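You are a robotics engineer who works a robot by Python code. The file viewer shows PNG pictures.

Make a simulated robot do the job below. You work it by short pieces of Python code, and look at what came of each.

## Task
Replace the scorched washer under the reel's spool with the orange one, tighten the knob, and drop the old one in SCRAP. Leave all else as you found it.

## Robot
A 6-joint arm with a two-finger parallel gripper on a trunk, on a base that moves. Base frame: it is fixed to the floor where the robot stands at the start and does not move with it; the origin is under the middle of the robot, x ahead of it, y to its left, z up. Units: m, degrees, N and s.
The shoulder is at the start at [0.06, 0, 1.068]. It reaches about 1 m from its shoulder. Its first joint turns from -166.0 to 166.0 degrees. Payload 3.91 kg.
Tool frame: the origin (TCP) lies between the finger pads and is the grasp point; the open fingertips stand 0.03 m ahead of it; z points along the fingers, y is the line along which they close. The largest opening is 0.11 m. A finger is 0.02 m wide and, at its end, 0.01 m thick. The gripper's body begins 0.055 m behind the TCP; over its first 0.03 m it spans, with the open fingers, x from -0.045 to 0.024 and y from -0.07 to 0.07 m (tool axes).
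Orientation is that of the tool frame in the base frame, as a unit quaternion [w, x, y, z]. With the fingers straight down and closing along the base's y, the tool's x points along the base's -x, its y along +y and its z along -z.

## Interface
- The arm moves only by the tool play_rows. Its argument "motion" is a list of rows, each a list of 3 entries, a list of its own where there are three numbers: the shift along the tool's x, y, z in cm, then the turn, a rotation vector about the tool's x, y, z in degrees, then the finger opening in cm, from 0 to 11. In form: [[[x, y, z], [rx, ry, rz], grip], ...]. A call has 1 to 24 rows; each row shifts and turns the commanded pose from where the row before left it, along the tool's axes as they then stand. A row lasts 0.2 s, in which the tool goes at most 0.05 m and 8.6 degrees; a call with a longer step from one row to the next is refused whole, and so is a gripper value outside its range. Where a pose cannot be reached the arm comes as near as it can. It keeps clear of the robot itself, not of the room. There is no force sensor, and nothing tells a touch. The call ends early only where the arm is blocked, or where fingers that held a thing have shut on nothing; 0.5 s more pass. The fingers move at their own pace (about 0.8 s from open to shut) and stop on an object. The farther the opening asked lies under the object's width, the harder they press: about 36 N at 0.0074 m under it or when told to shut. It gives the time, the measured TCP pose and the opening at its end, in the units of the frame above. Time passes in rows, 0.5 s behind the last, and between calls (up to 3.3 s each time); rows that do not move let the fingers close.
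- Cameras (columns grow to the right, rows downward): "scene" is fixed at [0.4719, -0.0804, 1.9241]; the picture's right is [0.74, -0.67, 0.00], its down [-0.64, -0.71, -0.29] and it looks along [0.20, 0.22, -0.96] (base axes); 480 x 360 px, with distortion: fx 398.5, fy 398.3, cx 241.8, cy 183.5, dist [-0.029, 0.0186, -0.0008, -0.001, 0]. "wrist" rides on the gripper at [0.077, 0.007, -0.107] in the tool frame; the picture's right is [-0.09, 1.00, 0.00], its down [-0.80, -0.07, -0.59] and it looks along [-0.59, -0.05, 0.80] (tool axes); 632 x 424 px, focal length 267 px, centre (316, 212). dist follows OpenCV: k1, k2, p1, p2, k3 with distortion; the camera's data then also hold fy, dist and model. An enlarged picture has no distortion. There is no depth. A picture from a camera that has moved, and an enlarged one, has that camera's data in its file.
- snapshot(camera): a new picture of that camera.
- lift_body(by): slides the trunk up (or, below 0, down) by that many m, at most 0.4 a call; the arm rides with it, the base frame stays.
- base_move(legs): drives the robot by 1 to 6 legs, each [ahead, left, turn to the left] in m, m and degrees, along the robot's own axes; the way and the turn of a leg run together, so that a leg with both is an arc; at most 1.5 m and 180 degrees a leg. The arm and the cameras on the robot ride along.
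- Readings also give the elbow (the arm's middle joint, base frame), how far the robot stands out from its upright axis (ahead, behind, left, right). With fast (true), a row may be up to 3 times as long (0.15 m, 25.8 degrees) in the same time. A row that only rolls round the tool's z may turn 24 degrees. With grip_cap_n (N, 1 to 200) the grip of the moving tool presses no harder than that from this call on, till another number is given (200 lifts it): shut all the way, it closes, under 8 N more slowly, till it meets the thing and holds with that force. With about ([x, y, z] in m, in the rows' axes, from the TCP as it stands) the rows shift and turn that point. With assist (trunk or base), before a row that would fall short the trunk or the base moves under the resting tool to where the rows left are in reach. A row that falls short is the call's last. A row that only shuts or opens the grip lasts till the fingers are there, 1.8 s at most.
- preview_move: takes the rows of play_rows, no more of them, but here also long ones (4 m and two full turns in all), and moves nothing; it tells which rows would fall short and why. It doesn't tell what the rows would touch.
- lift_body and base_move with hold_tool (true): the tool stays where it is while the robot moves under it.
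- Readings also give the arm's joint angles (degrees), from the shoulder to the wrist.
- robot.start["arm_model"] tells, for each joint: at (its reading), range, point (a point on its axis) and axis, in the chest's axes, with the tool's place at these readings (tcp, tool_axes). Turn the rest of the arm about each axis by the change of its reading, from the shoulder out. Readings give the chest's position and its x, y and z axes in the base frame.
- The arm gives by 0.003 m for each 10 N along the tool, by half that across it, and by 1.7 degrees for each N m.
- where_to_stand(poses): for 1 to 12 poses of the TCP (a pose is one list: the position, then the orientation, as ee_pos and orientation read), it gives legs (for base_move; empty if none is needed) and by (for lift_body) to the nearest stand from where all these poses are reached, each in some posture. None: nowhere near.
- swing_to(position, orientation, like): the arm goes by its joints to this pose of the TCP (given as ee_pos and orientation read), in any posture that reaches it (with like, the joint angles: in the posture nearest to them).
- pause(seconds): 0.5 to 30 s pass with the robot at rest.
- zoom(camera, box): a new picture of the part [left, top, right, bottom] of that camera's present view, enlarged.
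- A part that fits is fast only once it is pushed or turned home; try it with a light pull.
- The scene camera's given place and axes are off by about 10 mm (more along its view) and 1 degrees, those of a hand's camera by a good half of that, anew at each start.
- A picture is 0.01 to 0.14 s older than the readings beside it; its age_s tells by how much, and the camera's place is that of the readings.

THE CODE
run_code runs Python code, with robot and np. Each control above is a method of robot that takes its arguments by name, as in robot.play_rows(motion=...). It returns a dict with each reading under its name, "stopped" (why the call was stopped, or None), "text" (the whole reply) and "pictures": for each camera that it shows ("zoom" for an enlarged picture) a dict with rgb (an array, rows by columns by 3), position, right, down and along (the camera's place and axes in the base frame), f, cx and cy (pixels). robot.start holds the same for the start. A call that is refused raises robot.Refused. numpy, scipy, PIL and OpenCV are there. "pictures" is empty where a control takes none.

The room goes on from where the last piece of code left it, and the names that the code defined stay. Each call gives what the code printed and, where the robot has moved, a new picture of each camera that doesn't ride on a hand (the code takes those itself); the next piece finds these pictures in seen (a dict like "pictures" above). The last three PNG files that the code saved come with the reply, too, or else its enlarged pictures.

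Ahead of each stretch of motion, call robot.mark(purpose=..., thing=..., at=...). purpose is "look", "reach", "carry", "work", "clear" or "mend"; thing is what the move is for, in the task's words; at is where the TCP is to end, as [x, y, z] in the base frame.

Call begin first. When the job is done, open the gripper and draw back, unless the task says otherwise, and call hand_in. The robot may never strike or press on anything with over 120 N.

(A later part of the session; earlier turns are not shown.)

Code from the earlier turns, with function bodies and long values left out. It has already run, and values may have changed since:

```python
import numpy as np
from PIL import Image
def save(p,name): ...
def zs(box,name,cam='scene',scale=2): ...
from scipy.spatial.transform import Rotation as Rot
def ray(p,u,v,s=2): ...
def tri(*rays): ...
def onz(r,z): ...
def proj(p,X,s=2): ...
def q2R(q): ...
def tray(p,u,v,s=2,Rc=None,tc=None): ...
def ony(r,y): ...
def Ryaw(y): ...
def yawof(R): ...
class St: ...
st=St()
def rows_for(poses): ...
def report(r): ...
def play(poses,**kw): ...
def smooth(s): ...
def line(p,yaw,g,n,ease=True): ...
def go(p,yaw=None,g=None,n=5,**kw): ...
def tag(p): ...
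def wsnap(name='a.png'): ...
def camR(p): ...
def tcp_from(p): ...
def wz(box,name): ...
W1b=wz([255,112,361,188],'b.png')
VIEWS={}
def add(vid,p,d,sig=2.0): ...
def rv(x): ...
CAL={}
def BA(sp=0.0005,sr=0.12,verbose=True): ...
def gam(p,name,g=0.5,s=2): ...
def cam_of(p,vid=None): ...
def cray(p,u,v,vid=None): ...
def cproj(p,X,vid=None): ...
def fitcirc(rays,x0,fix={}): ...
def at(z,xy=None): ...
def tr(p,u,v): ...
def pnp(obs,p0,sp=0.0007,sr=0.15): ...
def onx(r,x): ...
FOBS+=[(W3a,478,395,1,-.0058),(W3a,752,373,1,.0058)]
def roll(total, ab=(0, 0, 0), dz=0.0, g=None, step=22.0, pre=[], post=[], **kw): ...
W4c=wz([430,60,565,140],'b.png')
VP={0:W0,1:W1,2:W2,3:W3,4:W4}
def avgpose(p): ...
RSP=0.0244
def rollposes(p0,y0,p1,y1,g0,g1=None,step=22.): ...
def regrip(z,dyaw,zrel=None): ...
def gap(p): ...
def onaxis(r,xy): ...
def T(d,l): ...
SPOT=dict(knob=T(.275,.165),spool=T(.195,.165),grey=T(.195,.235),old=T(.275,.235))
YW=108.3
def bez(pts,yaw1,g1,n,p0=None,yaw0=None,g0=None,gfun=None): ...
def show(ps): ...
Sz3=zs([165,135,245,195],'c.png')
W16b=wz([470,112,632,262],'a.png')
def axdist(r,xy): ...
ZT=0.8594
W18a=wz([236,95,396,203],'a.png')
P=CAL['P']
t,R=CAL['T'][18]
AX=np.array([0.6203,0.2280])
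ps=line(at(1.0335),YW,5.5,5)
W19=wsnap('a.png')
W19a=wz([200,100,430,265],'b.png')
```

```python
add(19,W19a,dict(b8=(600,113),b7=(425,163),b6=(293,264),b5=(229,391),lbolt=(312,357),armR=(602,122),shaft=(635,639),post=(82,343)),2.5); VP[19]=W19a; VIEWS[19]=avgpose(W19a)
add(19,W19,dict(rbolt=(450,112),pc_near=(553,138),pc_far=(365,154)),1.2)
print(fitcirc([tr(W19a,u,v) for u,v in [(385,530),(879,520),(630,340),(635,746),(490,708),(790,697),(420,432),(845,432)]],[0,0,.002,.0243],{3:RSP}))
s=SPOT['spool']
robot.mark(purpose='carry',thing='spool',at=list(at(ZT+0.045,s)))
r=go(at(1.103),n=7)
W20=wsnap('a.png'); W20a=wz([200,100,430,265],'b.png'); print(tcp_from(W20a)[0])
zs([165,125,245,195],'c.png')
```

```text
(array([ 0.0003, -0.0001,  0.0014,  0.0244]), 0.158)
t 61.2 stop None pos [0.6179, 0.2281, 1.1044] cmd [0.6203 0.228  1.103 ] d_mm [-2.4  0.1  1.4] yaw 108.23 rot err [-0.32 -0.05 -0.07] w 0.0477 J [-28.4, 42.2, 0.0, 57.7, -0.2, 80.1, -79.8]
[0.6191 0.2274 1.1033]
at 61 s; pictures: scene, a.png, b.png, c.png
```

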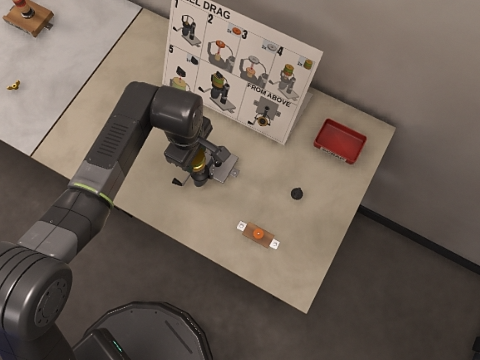

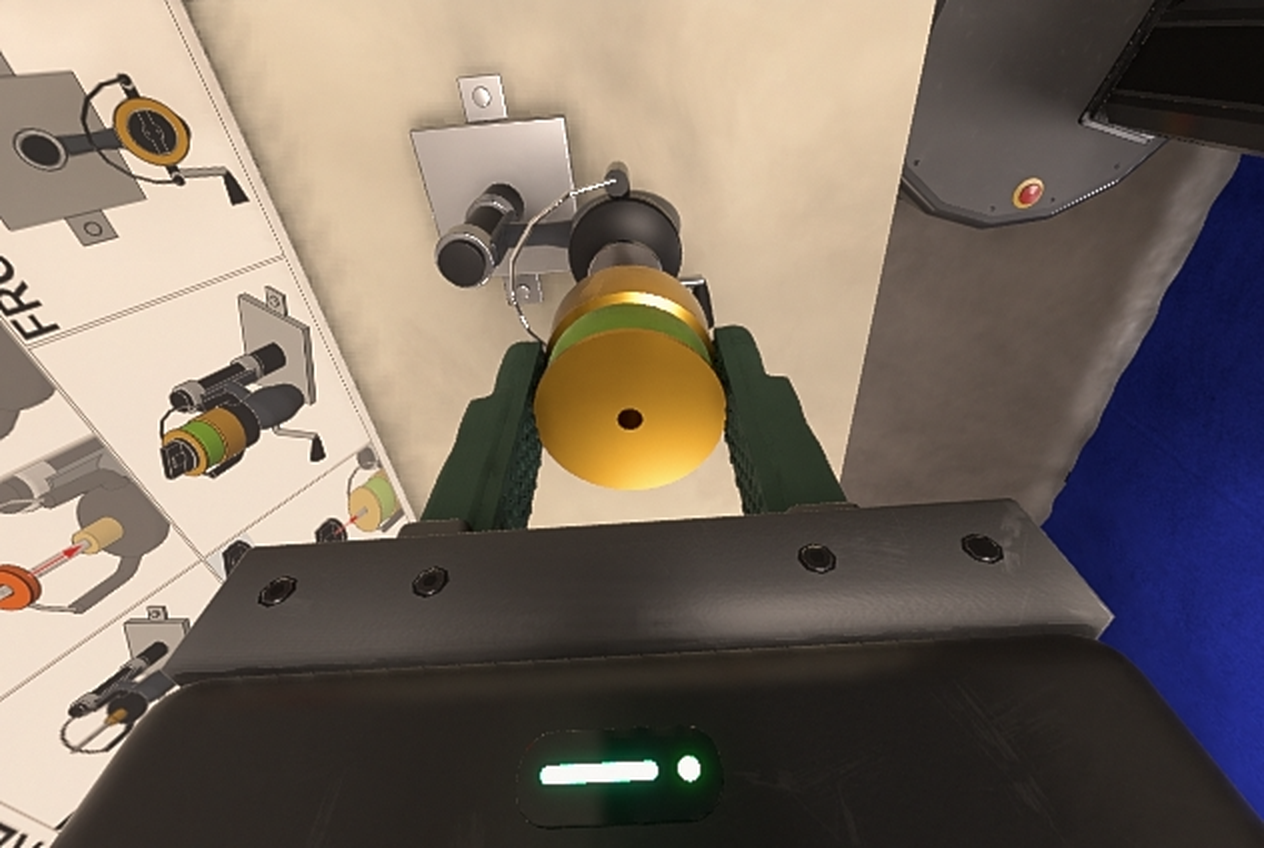

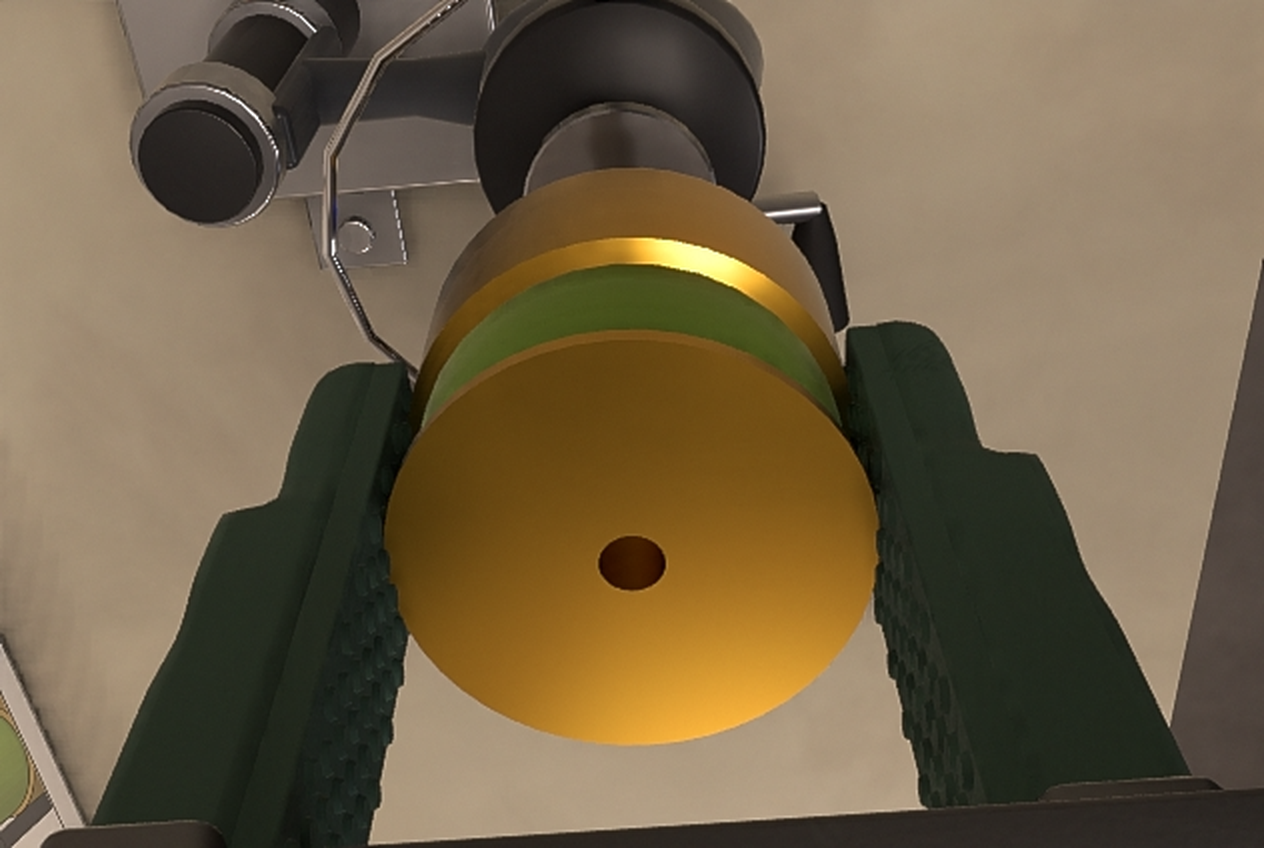

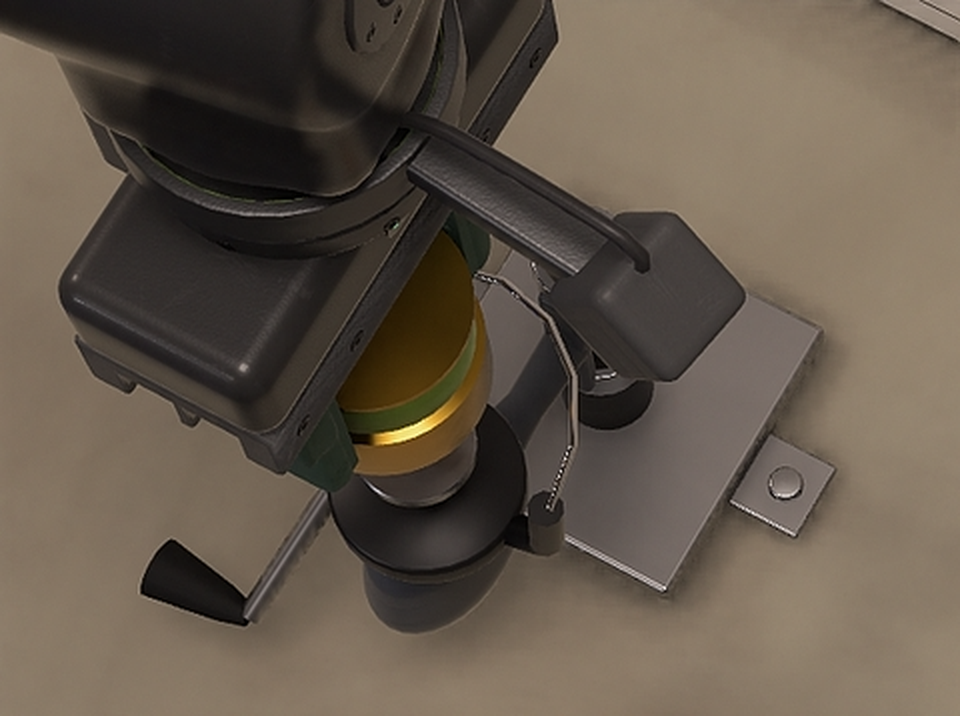

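```python
W20b=wz([190,30,380,180],'c.png')
zsp=ZT+0.0448
ps=bez([at(1.115,AX+(s-AX)*.3),at(1.16,s),at(zsp+0.012,s)],YW,0,11)+[(at(zsp+.004,s),Ryaw(YW),0),(at(zsp,s),Ryaw(YW),0)]
show(ps)
r=play(ps)
W21a=wz([200,100,430,265],'d.png')
robot.mark(purpose='clear',thing='spool',at=list(at(zsp,s)))
r=play([(st.p,st.R,5.8)])
W22a=wz([200,100,430,265],'a.png'); print(tcp_from(W22a)[0])
Sz4=zs([165,135,245,195],'b.png'); gam(W20b,'c.png',1)
```

```text
[0.6274 0.2121 1.106 ] r 0.017 108.3 0.0
[0.6386 0.1873 1.1105] r 0.045 108.3 0.0
[0.653  0.1553 1.1139] r 0.080 108.3 0.0
[0.6698 0.1181 1.1121] r 0.120 108.3 0.0
[0.6871 0.0797 1.0995] r 0.163 108.3 0.0
[0.7017 0.0471 1.0723] r 0.198 108.3 0.0
[0.7113 0.0258 1.0351] r 0.222 108.3 0.0
[0.7164 0.0145 0.9962] r 0.234 108.3 0.0
[0.7187 0.0095 0.9614] r 0.240 108.3 0.0
[0.7195 0.0077 0.9339] r 0.242 108.3 0.0
[0.7196 0.0074 0.9162] r 0.242 108.3 0.0
[0.7196 0.0074 0.9082] r 0.242 108.3 0.0
[0.7196 0.0074 0.9042] r 0.242 108.3 0.0
t 64.3 stop None pos [0.7198, 0.0081, 0.9057] cmd [0.7196 0.0074 0.9042] d_mm [0.2 0.7 1.5] yaw 108.23 rot err [-0.32 -0.05 -0.07] w 0.0477 J [-6.4, 61.5, 0.0, 55.1, -0.2, 63.3, -101.8]
t 65.1 stop None pos [0.7193, 0.008, 0.9059] cmd [0.7196 0.0074 0.9042] d_mm [-0.3  0.6  1.7] yaw 108.23 rot err [-0.32 -0.05 -0.07] w 0.058 J [-6.4, 61.5, 0.0, 55.1, -0.2, 63.4, -101.8]
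[0.7207 0.0094 0.9054]
at 65 s; pictures: scene, a.png, b.png, c.png
```

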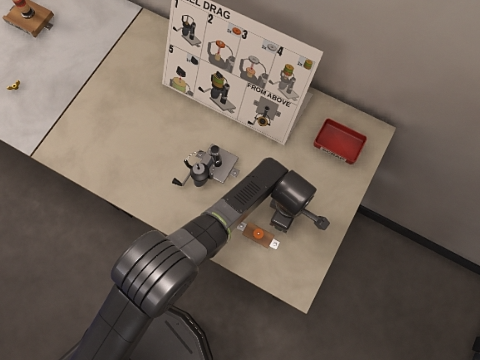

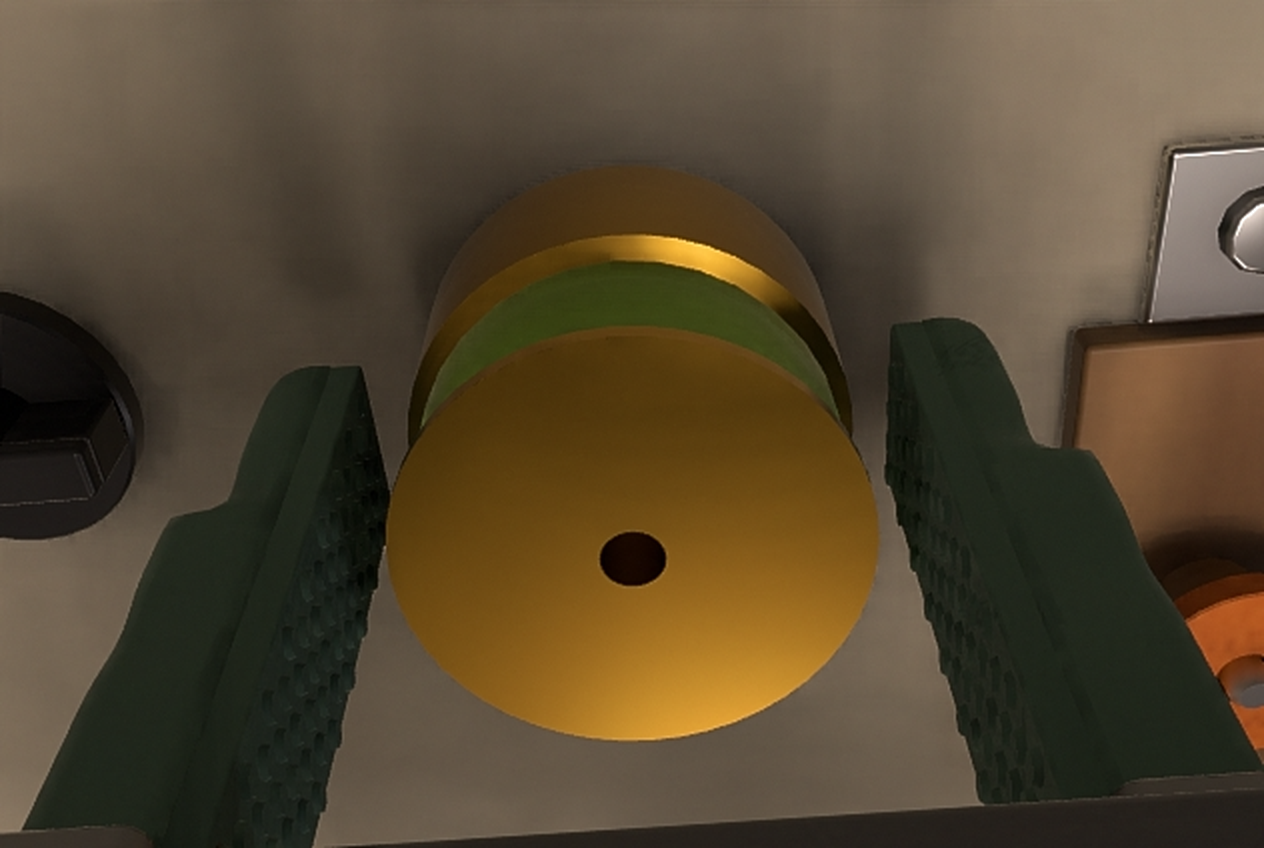

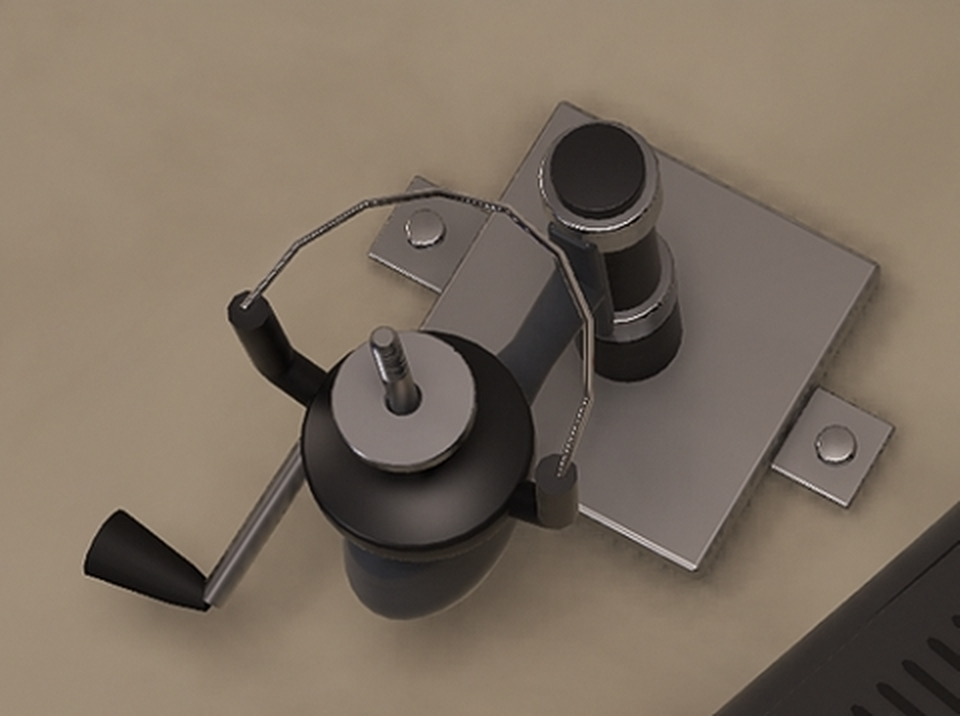

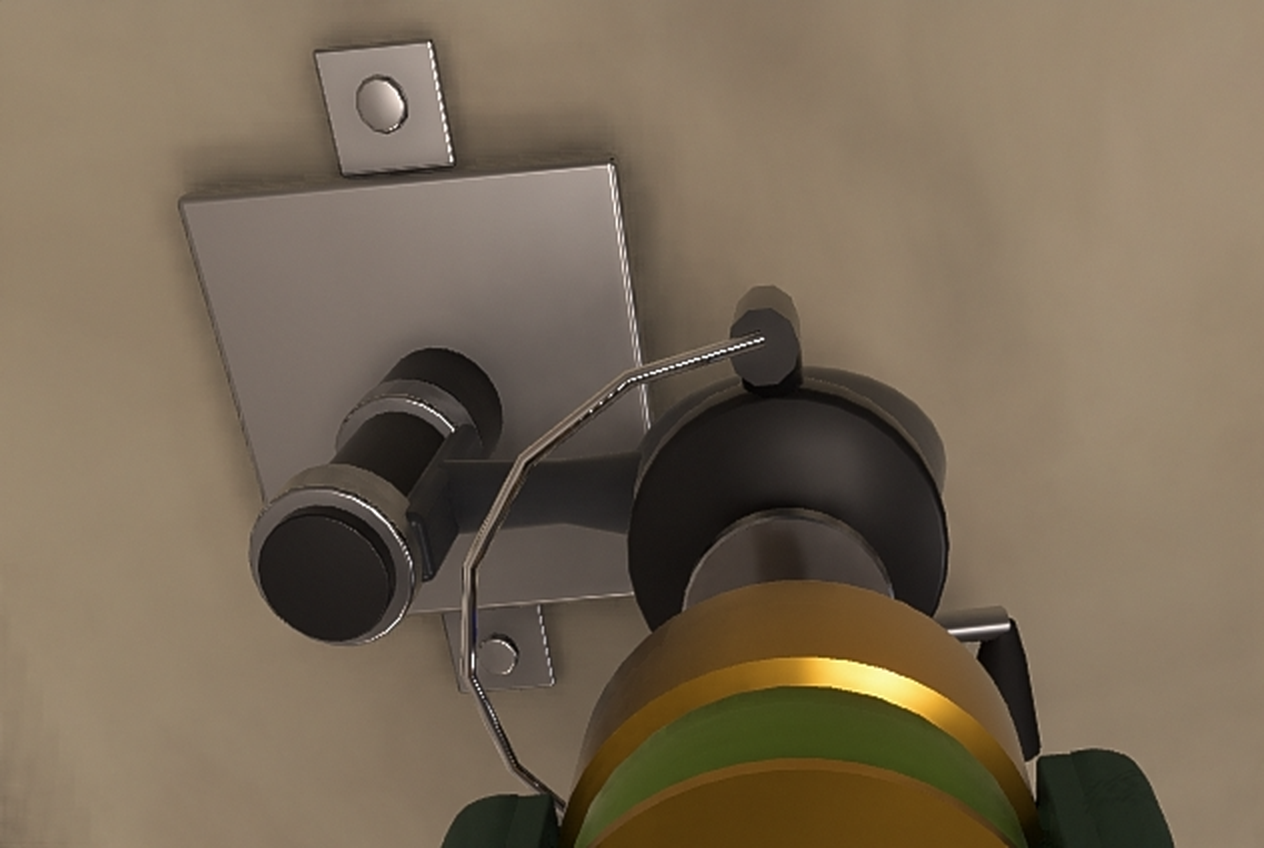

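```python
add(20,W20b,dict(b8=(764,339),b7=(628,379),b6=(522,461),b5=(470,568),b4=(469,676),b3=(515,767),lbolt=(496,656),armR=(765,347),post=(324,578),rbolt=(380,104),pc_near=(613,163),pc_far=(180,203),rtab1=(433,41),rtab2=(314,51)),2); VP[20]=W20b; VIEWS[20]=avgpose(W20b)
BA(sp=0.0006,sr=0.12,verbose=False); P=CAL['P']; print(P['shaft'])
for kk,p in VP.items():
    t,R=CAL['T'][kk]; print(kk,t,((t-p['cp'])*1000).round(2),Rot.from_matrix(R@p['cR'].T).as_rotvec(degrees=True).round(2))
g=[cray(Sz4,u,v,'S') for u,v in [(331,398),(475,398),(405,466),(352,446),(455,446),(450,347),(355,347)]]+[cray(W20b,u,v,20) for u,v in [(785,517),(686,600),(889,590),(720,541),(850,538)]]
print(fitcirc(g,[.62,.228,1.008,.015]),fitcirc(g,[.62,.228,1.008,.015],{0:AX[0],1:AX[1]}))
o=[cray(W16b,u,v,16) for u,v in [(768,715),(1046,625),(840,766),(970,578),(850,618),(960,727)]]+[cray(W4c,u,v,4) for u,v in [(574,528),(827,440),(655,604),(745,361)]]+[cray(W1b,u,v,1) for u,v in [(492,522),(680,524),(586,610),(586,437)]]
co,e=fitcirc(o,[.6356,.0224,.882,.0135]); print('orange',co,e)
print('orange bottom',fitcirc([cray(W16b,u,v,16) for u,v in [(744,695),(950,555),(820,600),(780,634)]],[.6356,.0224,.878,.0135],{0:co[0],1:co[1],3:co[3]}))
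print('orange hole',fitcirc([cray(W16b,u,v,16) for u,v in [(867,690),(946,663),(925,650),(885,704)]]+[cray(W1b,u,v,1) for u,v in [(559,526),(613,526),(586,501)]],[.6356,.0224,.882,.004],{2:co[2]}))
ps=bez([at(1.15,s),at(1.17),at(1.075)],YW,4.0,12,gfun=None)
ps=[(p,R,5.8 if i<2 else max(4.0,5.8-0.45*(i-1))) for i,(p,R,g) in enumerate(ps)]+[(at(1.058),Ryaw(YW),4.0),(at(1.048),Ryaw(YW),4.0)]
show(ps)
```

```text
cost 55.73284362353289 n 475 tc [ 0.0792  0.0052 -0.1083] sd [0.0003 0.0002 0.0006] rot [-0.7452  0.0316 -0.441 ] sd [0.0518 0.0676 0.0841] fing [-0.3615  0.7084  0.0491] scene [ 0.0087 -0.0031  0.0118] [-0.0011  0.167  -0.4298]
view 0 [-0.2  -0.05  0.12] [ 0.05 -0.02  0.07]
view 1 [ 0.24 -0.08  0.18] [ 0.02  0.01 -0.03]
view 2 [-0.94  0.97 -0.42] [-0.02  0.03  0.02]
view 3 [ 0.18 -1.12  0.3 ] [ 0.01 -0.03  0.06]
view 4 [-0.43  0.08 -0.21] [ 0.05  0.01 -0.06]
view 16 [-0.2  -0.03  0.23] [-0.01  0.04  0.01]
view 18 [ 0.31 -0.03 -0.11] [-0.01 -0.   -0.02]
view 19 [0.44 0.12 0.04] [ 0.04 -0.    0.02]
view 20 [ 0.56  0.16 -0.16] [-0.02 -0.06 -0.  ]
[0.6201 0.2282 1.0439]
0 [ 0.4486 -0.2253  1.193 ] [0.99 0.63 0.02] [ 0.05 -0.02  0.07]
1 [0.5647 0.1015 1.1698] [-0.29  1.54 -0.19] [-0.01  0.28  0.13]
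2 [0.6201 0.2279 1.1077] [-0.95  2.43 -0.28] [-0.25  0.06  0.16]
3 [0.6202 0.227  1.0694] [-0.79 -0.07 -0.08] [-0.14  0.1  -0.11]
4 [0.6193 0.2277 1.07  ] [-0.31 -0.31 -0.55] [ 0.   -0.08  0.  ]
16 [0.7952 0.0318 0.8971] [-0.41 -0.75  0.62] [ 0.01  0.3  -0.13]
18 [0.6206 0.2278 1.0727] [ 0.31 -0.04  0.68] [-0.14 -0.05 -0.16]
19 [0.6201 0.2279 1.0342] [-0.22 -0.14  0.67] [-0.21 -0.04 -0.08]
20 [0.619  0.2279 1.1037] [-1.26 -0.11  0.71] [-0.22  0.01 -0.09]
(array([0.62  , 0.2284, 1.0061, 0.0149]), 0.201) (array([0.6203, 0.228 , 1.007 , 0.0148]), 0.342)
orange [0.6353 0.0224 0.8816 0.0135] 0.114
orange bottom (array([0.6353, 0.0224, 0.8779, 0.0135]), 0.206)
orange hole (array([0.6352, 0.0224, 0.8816, 0.0038]), 0.173)
[0.7194 0.0078 0.9215] r 0.241 108.3 5.8
[0.7185 0.01   0.9479] r 0.239 108.3 5.8
[0.7158 0.0158 0.9812] r 0.233 108.3 5.3
[0.7106 0.0275 1.0186] r 0.220 108.3 4.9
[0.7018 0.047  1.0561] r 0.199 108.3 4.4
[0.6893 0.0748 1.0891] r 0.168 108.3 4.0
[0.6737 0.1094 1.1134] r 0.130 108.3 4.0
[0.6568 0.1469 1.1262] r 0.089 108.3 4.0
[0.6406 0.1828 1.126 ] r 0.050 108.3 4.0
[0.6279 0.2111 1.1129] r 0.019 108.3 4.0
[0.6215 0.2254 1.0919] r 0.003 108.3 4.0
[0.6203 0.228  1.075 ] r 0.000 108.3 4.0
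[0.6203 0.228  1.058 ] r 0.000 108.3 4.0
[0.6203 0.228  1.048 ] r 0.000 108.3 4.0
at 65 s; pictures: none, as the robot has not moved
```

```python
robot.mark(purpose='reach',thing='steel washer',at=list(at(1.034)))
r=play(ps)
W23a=wz([262,132,368,203],'a.png'); gam(W23a,'a.png',.7)
W23b=wz([200,100,430,265],'b.png'); print(tcp_from(W23a)[0])
```

```text
t 68.3 stop None pos [0.6188, 0.2287, 1.0485] cmd [0.6203 0.228  1.048 ] d_mm [-1.5  0.7  0.5] yaw 108.23 rot err [-0.03  0.16 -0.07] w 0.0397 J [-28.3, 45.2, 0.0, 61.8, 0.2, 73.1, -80.0]
[0.6204 0.2284 1.0486]
at 68 s; pictures: scene, a.png, b.png
```

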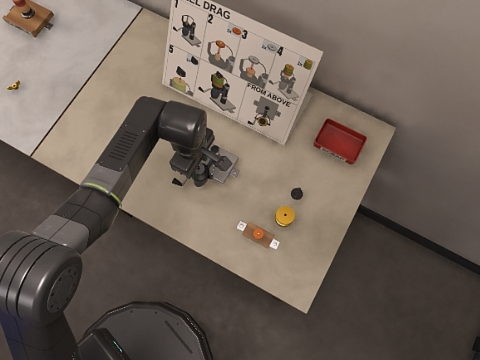

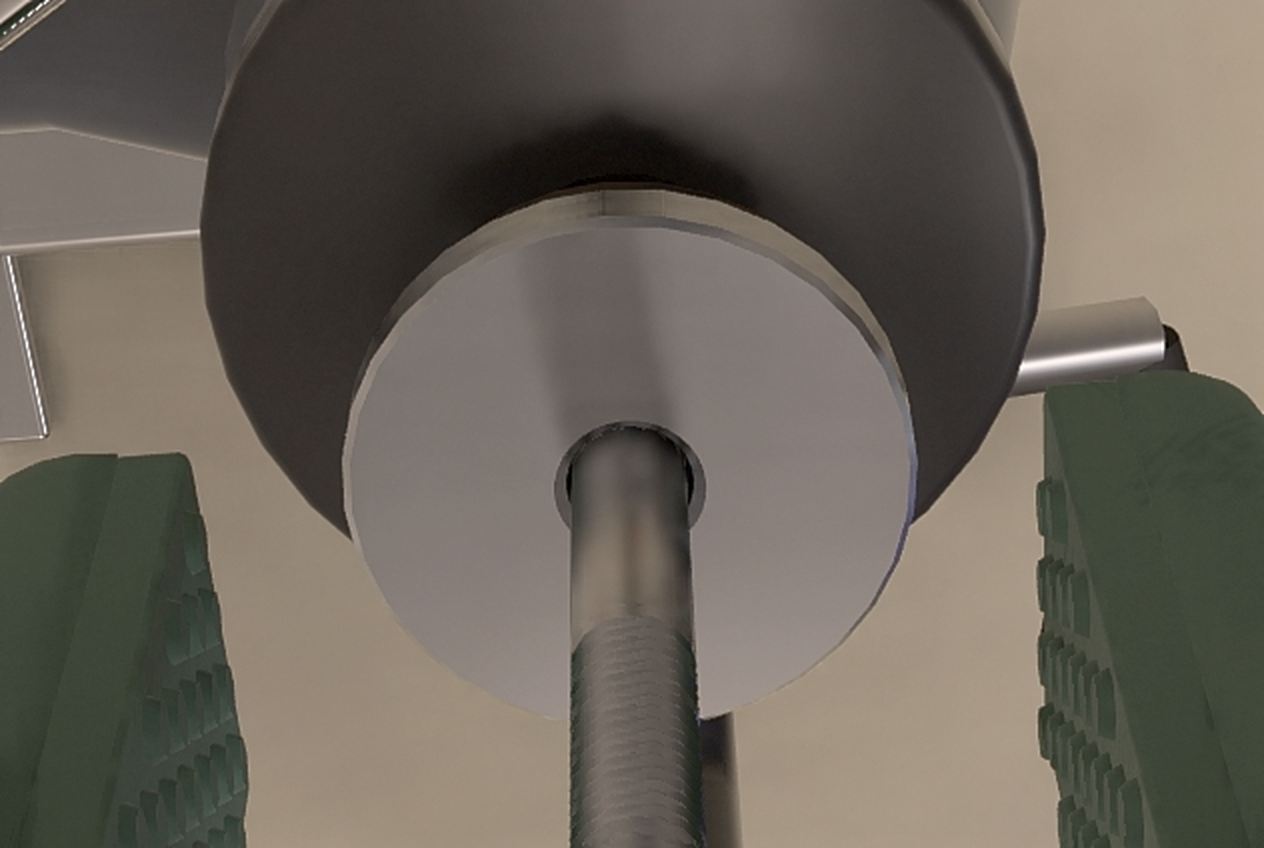

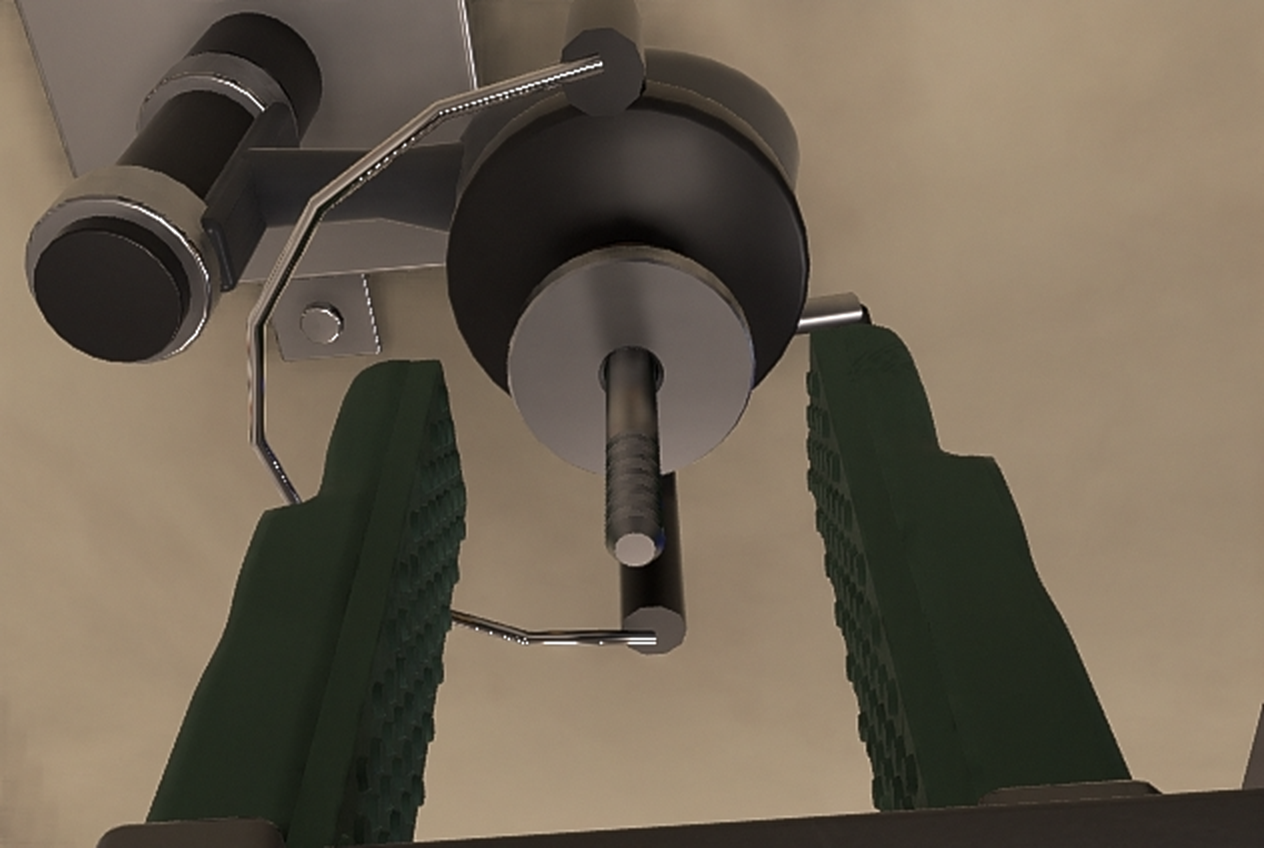

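```python
add(23,W23b,dict(b8=(602,63),b7=(440,110),b6=(317,205),b5=(256,323),b4=(258,441),b1=(526,639),b0=(656,638),armL=(654,630),lbolt=(320,324),armR=(603,72),post=(107,296),shaft=(635,550)),2); VP[23]=W23b; VIEWS[23]=avgpose(W23b)
FOBS+=[(W23a,189,454,1,-.0199),(W23a,1044,387,1,.0199)]
BA(sp=0.0006,sr=0.12,verbose=False); P=CAL['P']; t,R=CAL['T'][23]; print(P['shaft'],t,Rot.from_matrix(R@st.R.T).as_rotvec(degrees=True), 'shaft in tool',R.T@(P['shaft']-t))
sh=P['shaft']
top=[cray(W23a,u,v,23) for u,v in [(351,470),(910,470),(632,226),(470,263),(800,278),(440,655),(830,645)]]
print('top face',fitcirc(top,[.62,.228,1.006,.015],{0:sh[0],1:sh[1]}))
out=[cray(W23a,u,v,23) for u,v in [(342,470),(918,465),(632,215),(470,251),(800,267)]]
cg,e=fitcirc(out,[.62,.228,1.006,.015],{0:sh[0],1:sh[1]});print('outer',cg,e)
bot=[cray(W23a,u,v,23) for u,v in [(632,189),(545,199),(722,201),(488,223),(775,226)]]
print('bottom',fitcirc(bot,[.62,.228,1.003,.015],{0:sh[0],1:sh[1],3:cg[3]}))
print('hole',fitcirc([cray(W23a,u,v,23) for u,v in [(554,490),(706,486),(630,420)]],[.62,.228,1.006,.004],{0:sh[0],1:sh[1]}))
print('shaft r',[axdist(cray(W23a,u,v,23),sh[:2]) for u,v in [(571,600),(692,600),(570,800),(703,800)]])
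print('old bottom', fitcirc([cray(W23a,u,v,23) for u,v in [(630,175)]],[.62,.228,1.0,.0135],{0:sh[0],1:sh[1],3:.0135}))
a=W23a['rgb'][60:140,230:400].astype(float); Image.fromarray((np.clip(a/255,0,1)**0.4*255).astype(np.uint8)).resize((1190,560),Image.LANCZOS).save('a.png')
```

```text
cost 58.1152111547489 n 509 tc [ 0.0792  0.0052 -0.1083] sd [0.0003 0.0002 0.0006] rot [-0.753   0.0318 -0.4418] sd [0.05   0.0663 0.0817] fing [-0.3667  0.7014  0.0481] scene [ 0.0087 -0.0031  0.0118] [ 0.0008  0.1685 -0.428 ]
view 0 [-0.22 -0.05  0.13] [ 0.06 -0.02  0.08]
view 1 [ 0.2  -0.07  0.23] [ 0.02  0.01 -0.03]
view 2 [-0.97  0.95 -0.38] [-0.02  0.03  0.02]
view 3 [ 0.15 -1.15  0.34] [ 0.01 -0.02  0.06]
view 4 [-0.49  0.07 -0.14] [ 0.06  0.01 -0.06]
view 16 [-0.24 -0.    0.28] [-0.01  0.04  0.  ]
view 18 [ 0.25 -0.01 -0.02] [-0.02 -0.01 -0.03]
view 19 [0.38 0.12 0.17] [ 0.04 -0.01  0.01]
view 20 [ 0.5   0.17 -0.11] [-0.01 -0.07 -0.01]
view 23 [ 0.41 -0.02 -0.54] [0.   0.02 0.03]
[0.62   0.2281 1.0443] [0.62   0.2285 1.048 ] [ 0.0233  0.2218 -0.0523] shaft in tool [0.0004 0.0001 0.0037]
top face (array([0.62  , 0.2281, 1.0073, 0.0146]), 0.141)
outer [0.62   0.2281 1.0072 0.0151] 0.149
bottom (array([0.62  , 0.2281, 1.0041, 0.0151]), 0.053)
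hole (array([0.62  , 0.2281, 1.0077, 0.004 ]), 0.076)
shaft r [np.float64(0.0029632700370380983), np.float64(-0.0030031516095169173), np.float64(0.002964598855227561), np.float64(-0.002994948715965515)]
old bottom (array([0.62  , 0.2281, 0.9986, 0.0135]), 0.0)
at 68 s; pictures: a.png
```

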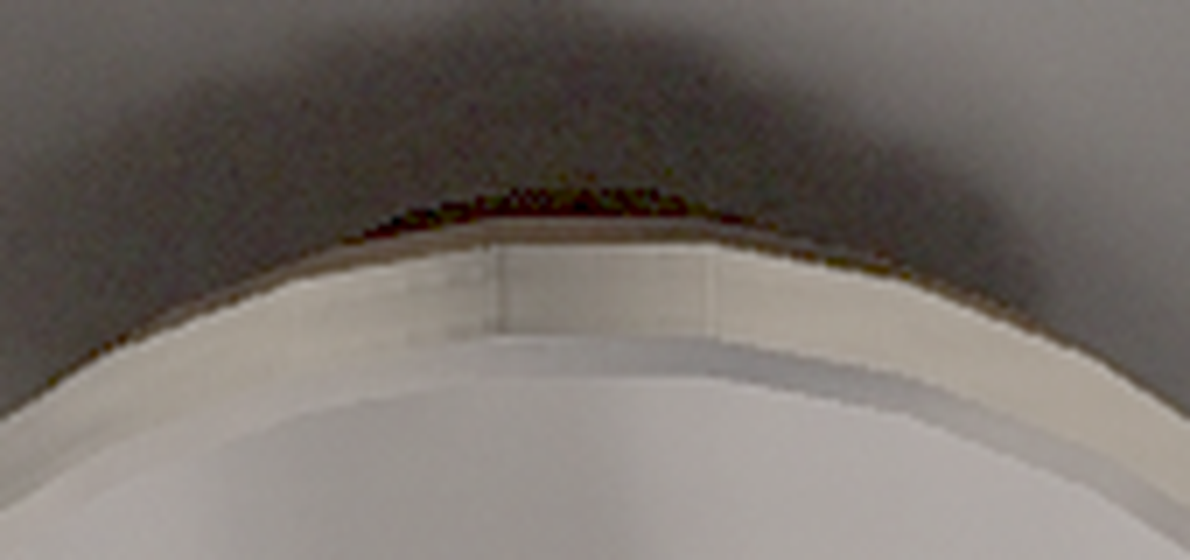

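```python
AX=np.array([0.6203,0.2279])
ps=line(at(1.0329),YW,4.0,3); ps.append((ps[-1][0],ps[-1][1],0.0))
r=play(ps,grip_cap_n=15)
W24a=wz([262,132,368,203],'a.png'); gam(W24a,'a.png',.7)
W24b=wz([200,100,430,265],'b.png'); print(tcp_from(W24a)[0])
```

```text
t 70.3 stop None pos [0.6184, 0.2278, 1.0338] cmd [0.6203 0.2279 1.0329] d_mm [-1.9 -0.1  0.9] yaw 108.23 rot err [ 0.07  0.09 -0.07] w 0.0287 J [-28.3, 45.9, 0.0, 62.9, 0.2, 71.2, -80.0]
[0.6202 0.228  1.0338]
at 70 s; pictures: scene, a.png, b.png
```

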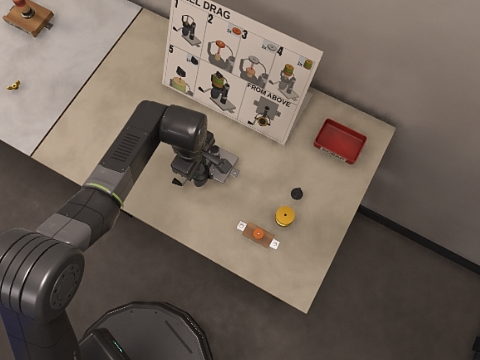

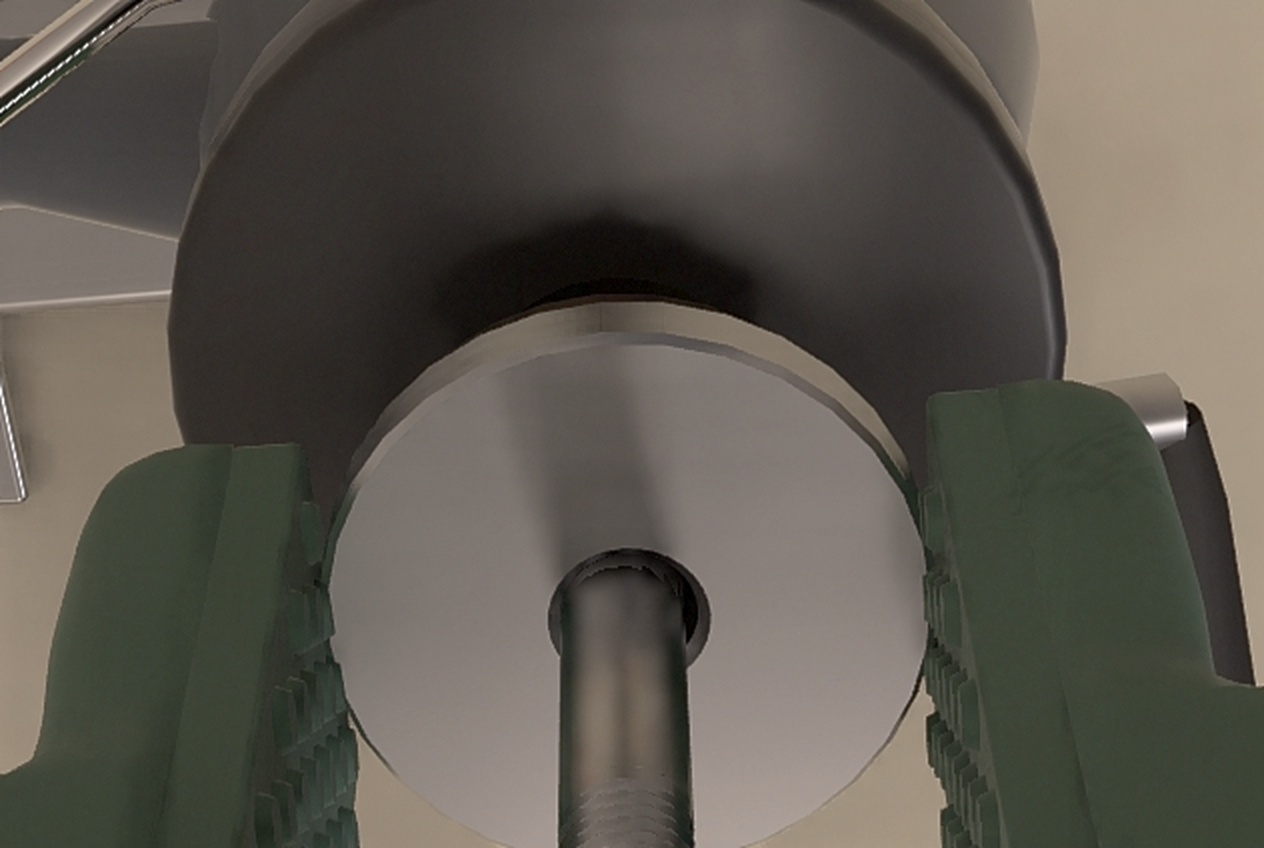

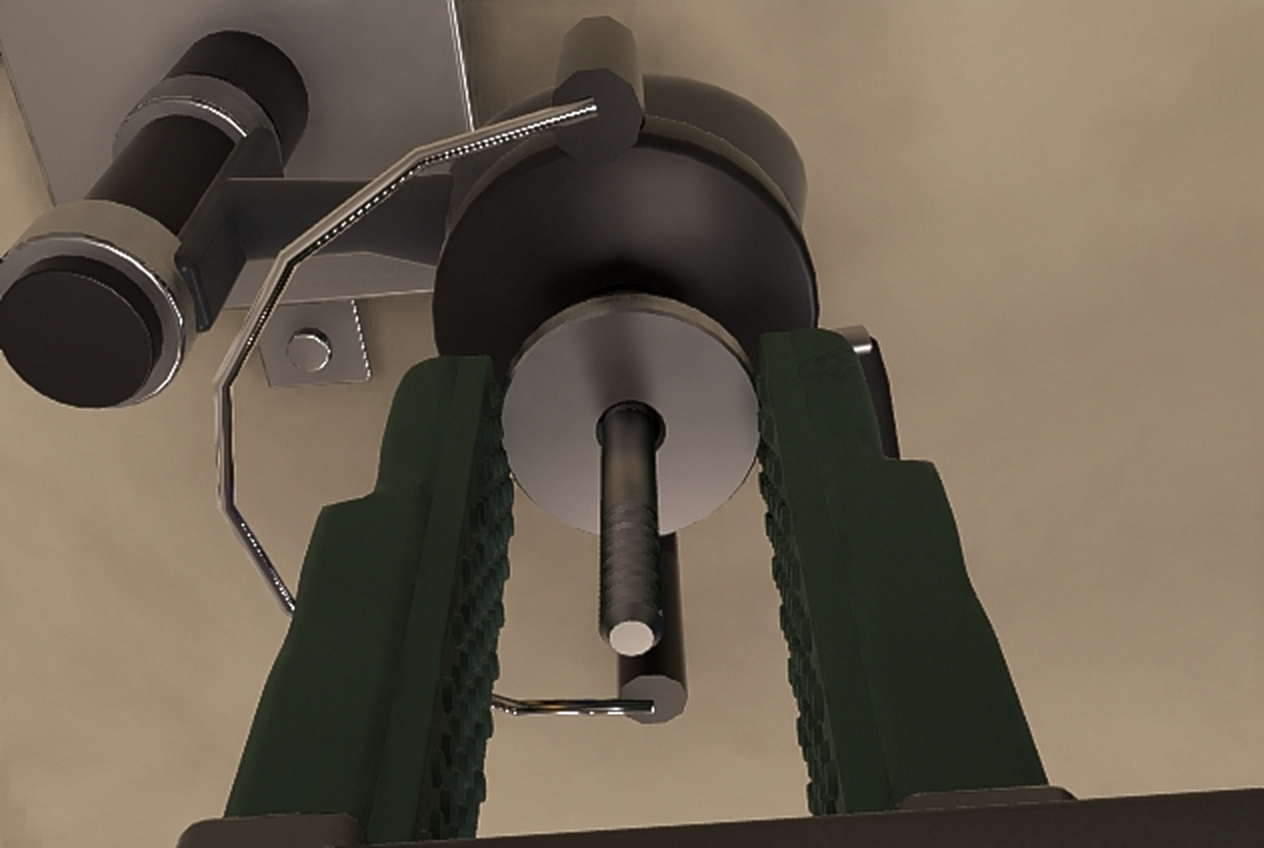

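```python
gs=SPOT['grey']
robot.mark(purpose='carry',thing='steel washer',at=list(at(ZT+0.031,gs)))
r=go(at(1.081,AX+[0.0002,0]),n=7)
W25a=wz([252,128,378,213],'a.png'); gam(W25a,'a.png',.7)
W25b=wz([200,100,430,265],'b.png'); print(tcp_from(W25a)[0])
```

```text
t 72.2 stop None pos [0.6187, 0.229, 1.0809] cmd [0.6205 0.2279 1.081 ] d_mm [-1.8  1.1 -0.1] yaw 108.23 rot err [-0.03  0.16 -0.07] w 0.0287 J [-28.3, 43.4, 0.0, 59.3, 0.2, 77.4, -80.0]
[0.6192 0.2288 1.0811]
at 72 s; pictures: scene, a.png, b.png
```

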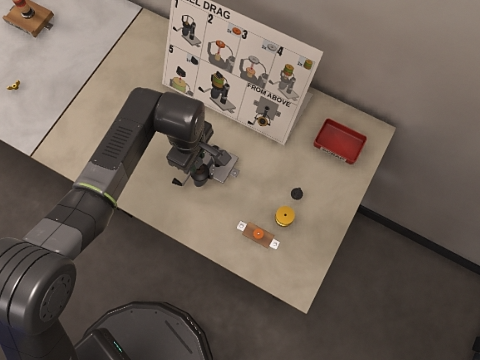

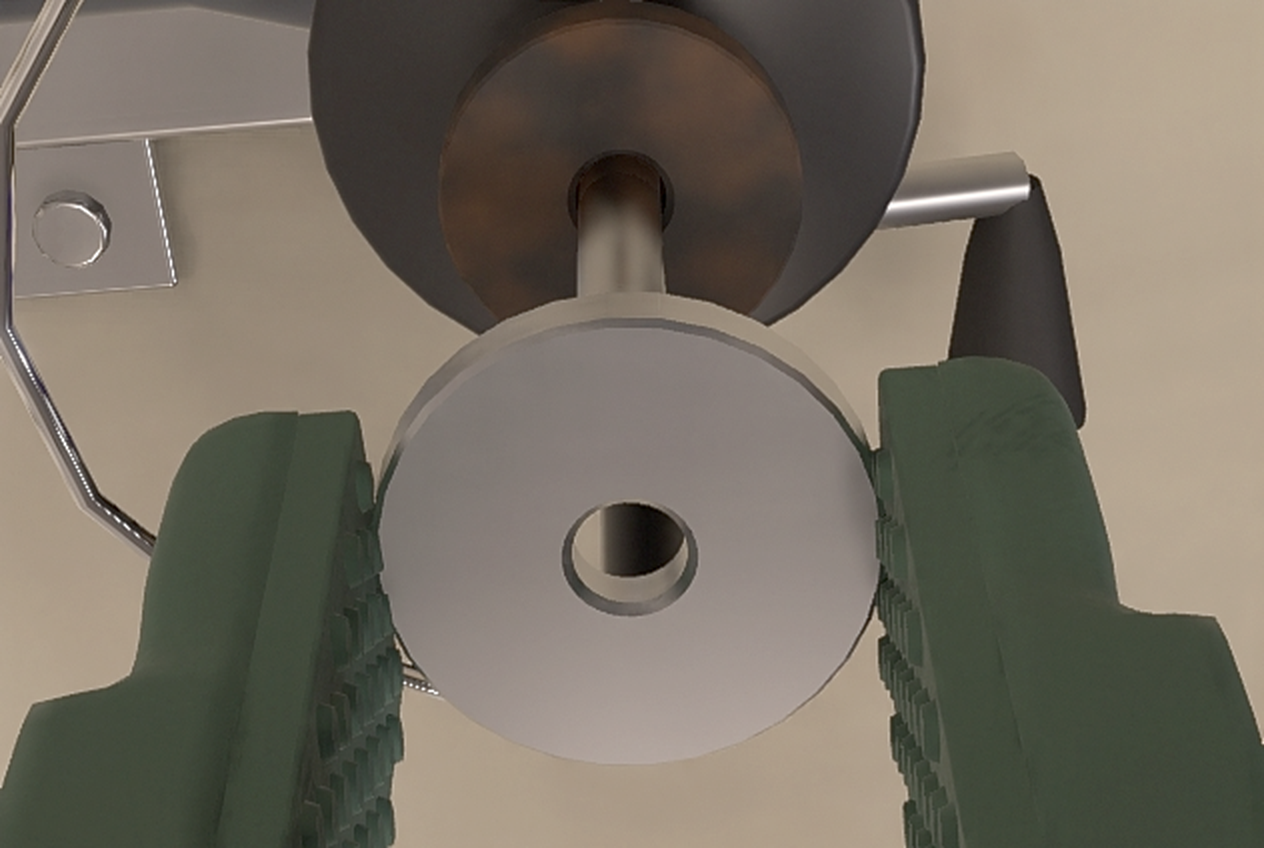

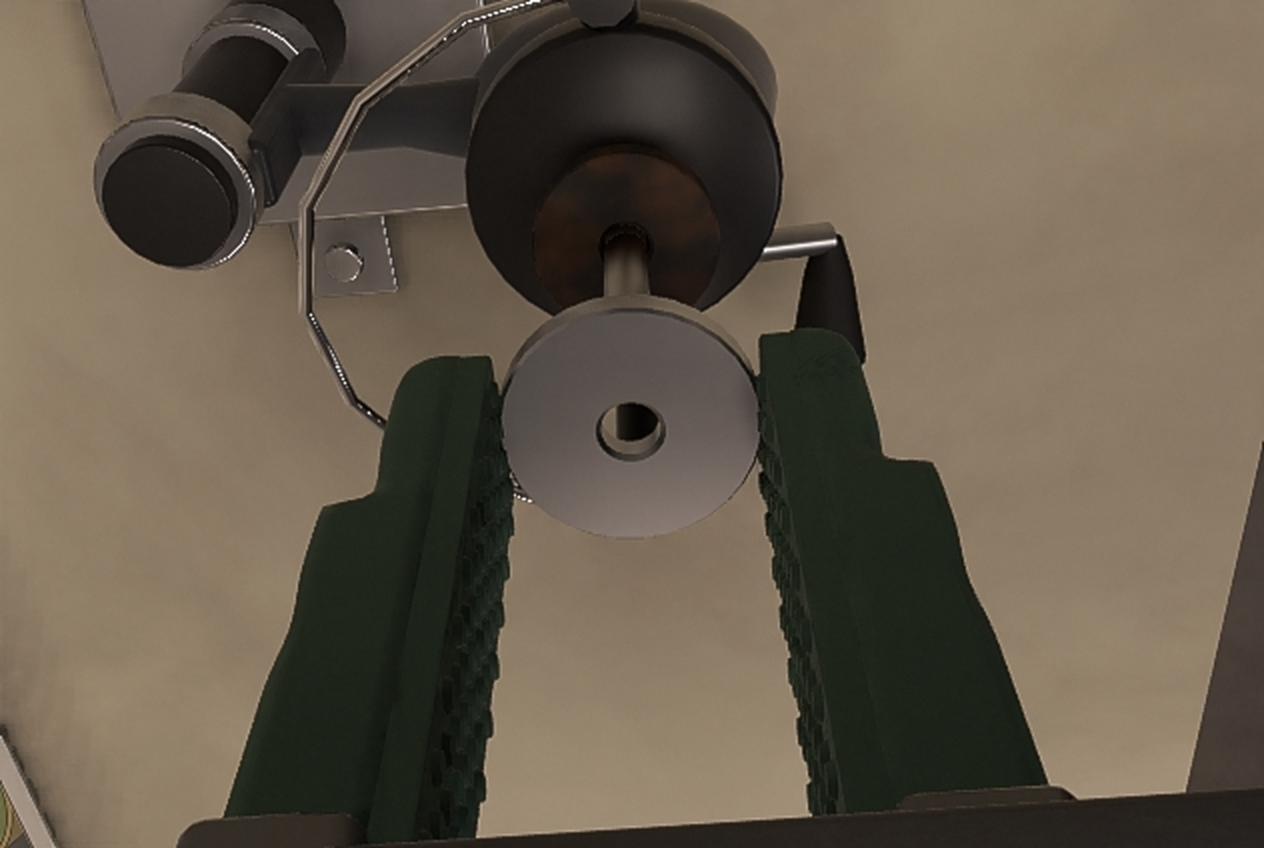

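```python
print(fitcirc([tr(W25a,u,v) for u,v in [(380,545),(877,540),(630,328),(635,764),(440,694),(830,680)]],[0,0,.026,.0146],{3:.0146}))
def carry_down(xy,z,n=11,yaw=None,top=1.14):
    yaw=YW if yaw is None else yaw
    return bez([at(st.p[2]+0.02,AX+(xy-AX)*.3),at(top,xy),at(z+0.012,xy)],yaw,0,n)+[(at(z+.004,xy),Ryaw(yaw),0),(at(z,xy),Ryaw(yaw),0)]
ps=carry_down(gs,0.8897,10); show(ps)
r=play(ps)
W26a=wz([252,128,378,213],'a.png'); gam(W26a,'a.png',.7)
robot.mark(purpose='clear',thing='steel washer',at=list(st.p))
r=play([(st.p,st.R,3.9)])
W27a=wz([252,128,378,213],'b.png'); gam(W27a,'b.png',.7); print(tcp_from(W27a)[0])
W27=wsnap('c.png')
```

```text
(array([ 0.0005, -0.0001,  0.0265,  0.0146]), 0.117)
[0.6276 0.2137 1.0868] r 0.016 108.3 0.0
[0.6391 0.1907 1.0937] r 0.042 108.3 0.0
[0.6543 0.1603 1.096 ] r 0.076 108.3 0.0
[0.6709 0.1273 1.0844] r 0.113 108.3 0.0
[0.6838 0.1015 1.055 ] r 0.141 108.3 0.0
[0.6914 0.0864 1.0172] r 0.158 108.3 0.0
[0.6953 0.0787 0.9791] r 0.167 108.3 0.0
[0.697  0.0753 0.9452] r 0.171 108.3 0.0
[0.6976 0.0741 0.9185] r 0.172 108.3 0.0
[0.6977 0.0739 0.9017] r 0.172 108.3 0.0
[0.6977 0.0739 0.8937] r 0.172 108.3 0.0
[0.6977 0.0739 0.8897] r 0.172 108.3 0.0
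t 74.8 stop None pos [0.6958, 0.0732, 0.8904] cmd [0.6977 0.0739 0.8897] d_mm [-1.9 -0.7  0.7] yaw 108.23 rot err [-0.07 -0.09 -0.07] w 0.0287 J [-12.5, 60.7, 0.0, 59.8, -0.2, 59.3, -95.7]
t 75.6 stop None pos [0.6961, 0.0734, 0.8906] cmd [0.6977 0.0739 0.8897] d_mm [-1.6 -0.5  0.9] yaw 108.23 rot err [-0.16 -0.03 -0.07] w 0.0397 J [-12.5, 60.7, 0.0, 59.7, -0.2, 59.5, -95.7]
[0.6981 0.0751 0.8907]
at 76 s; pictures: scene, a.png, b.png, c.png
```

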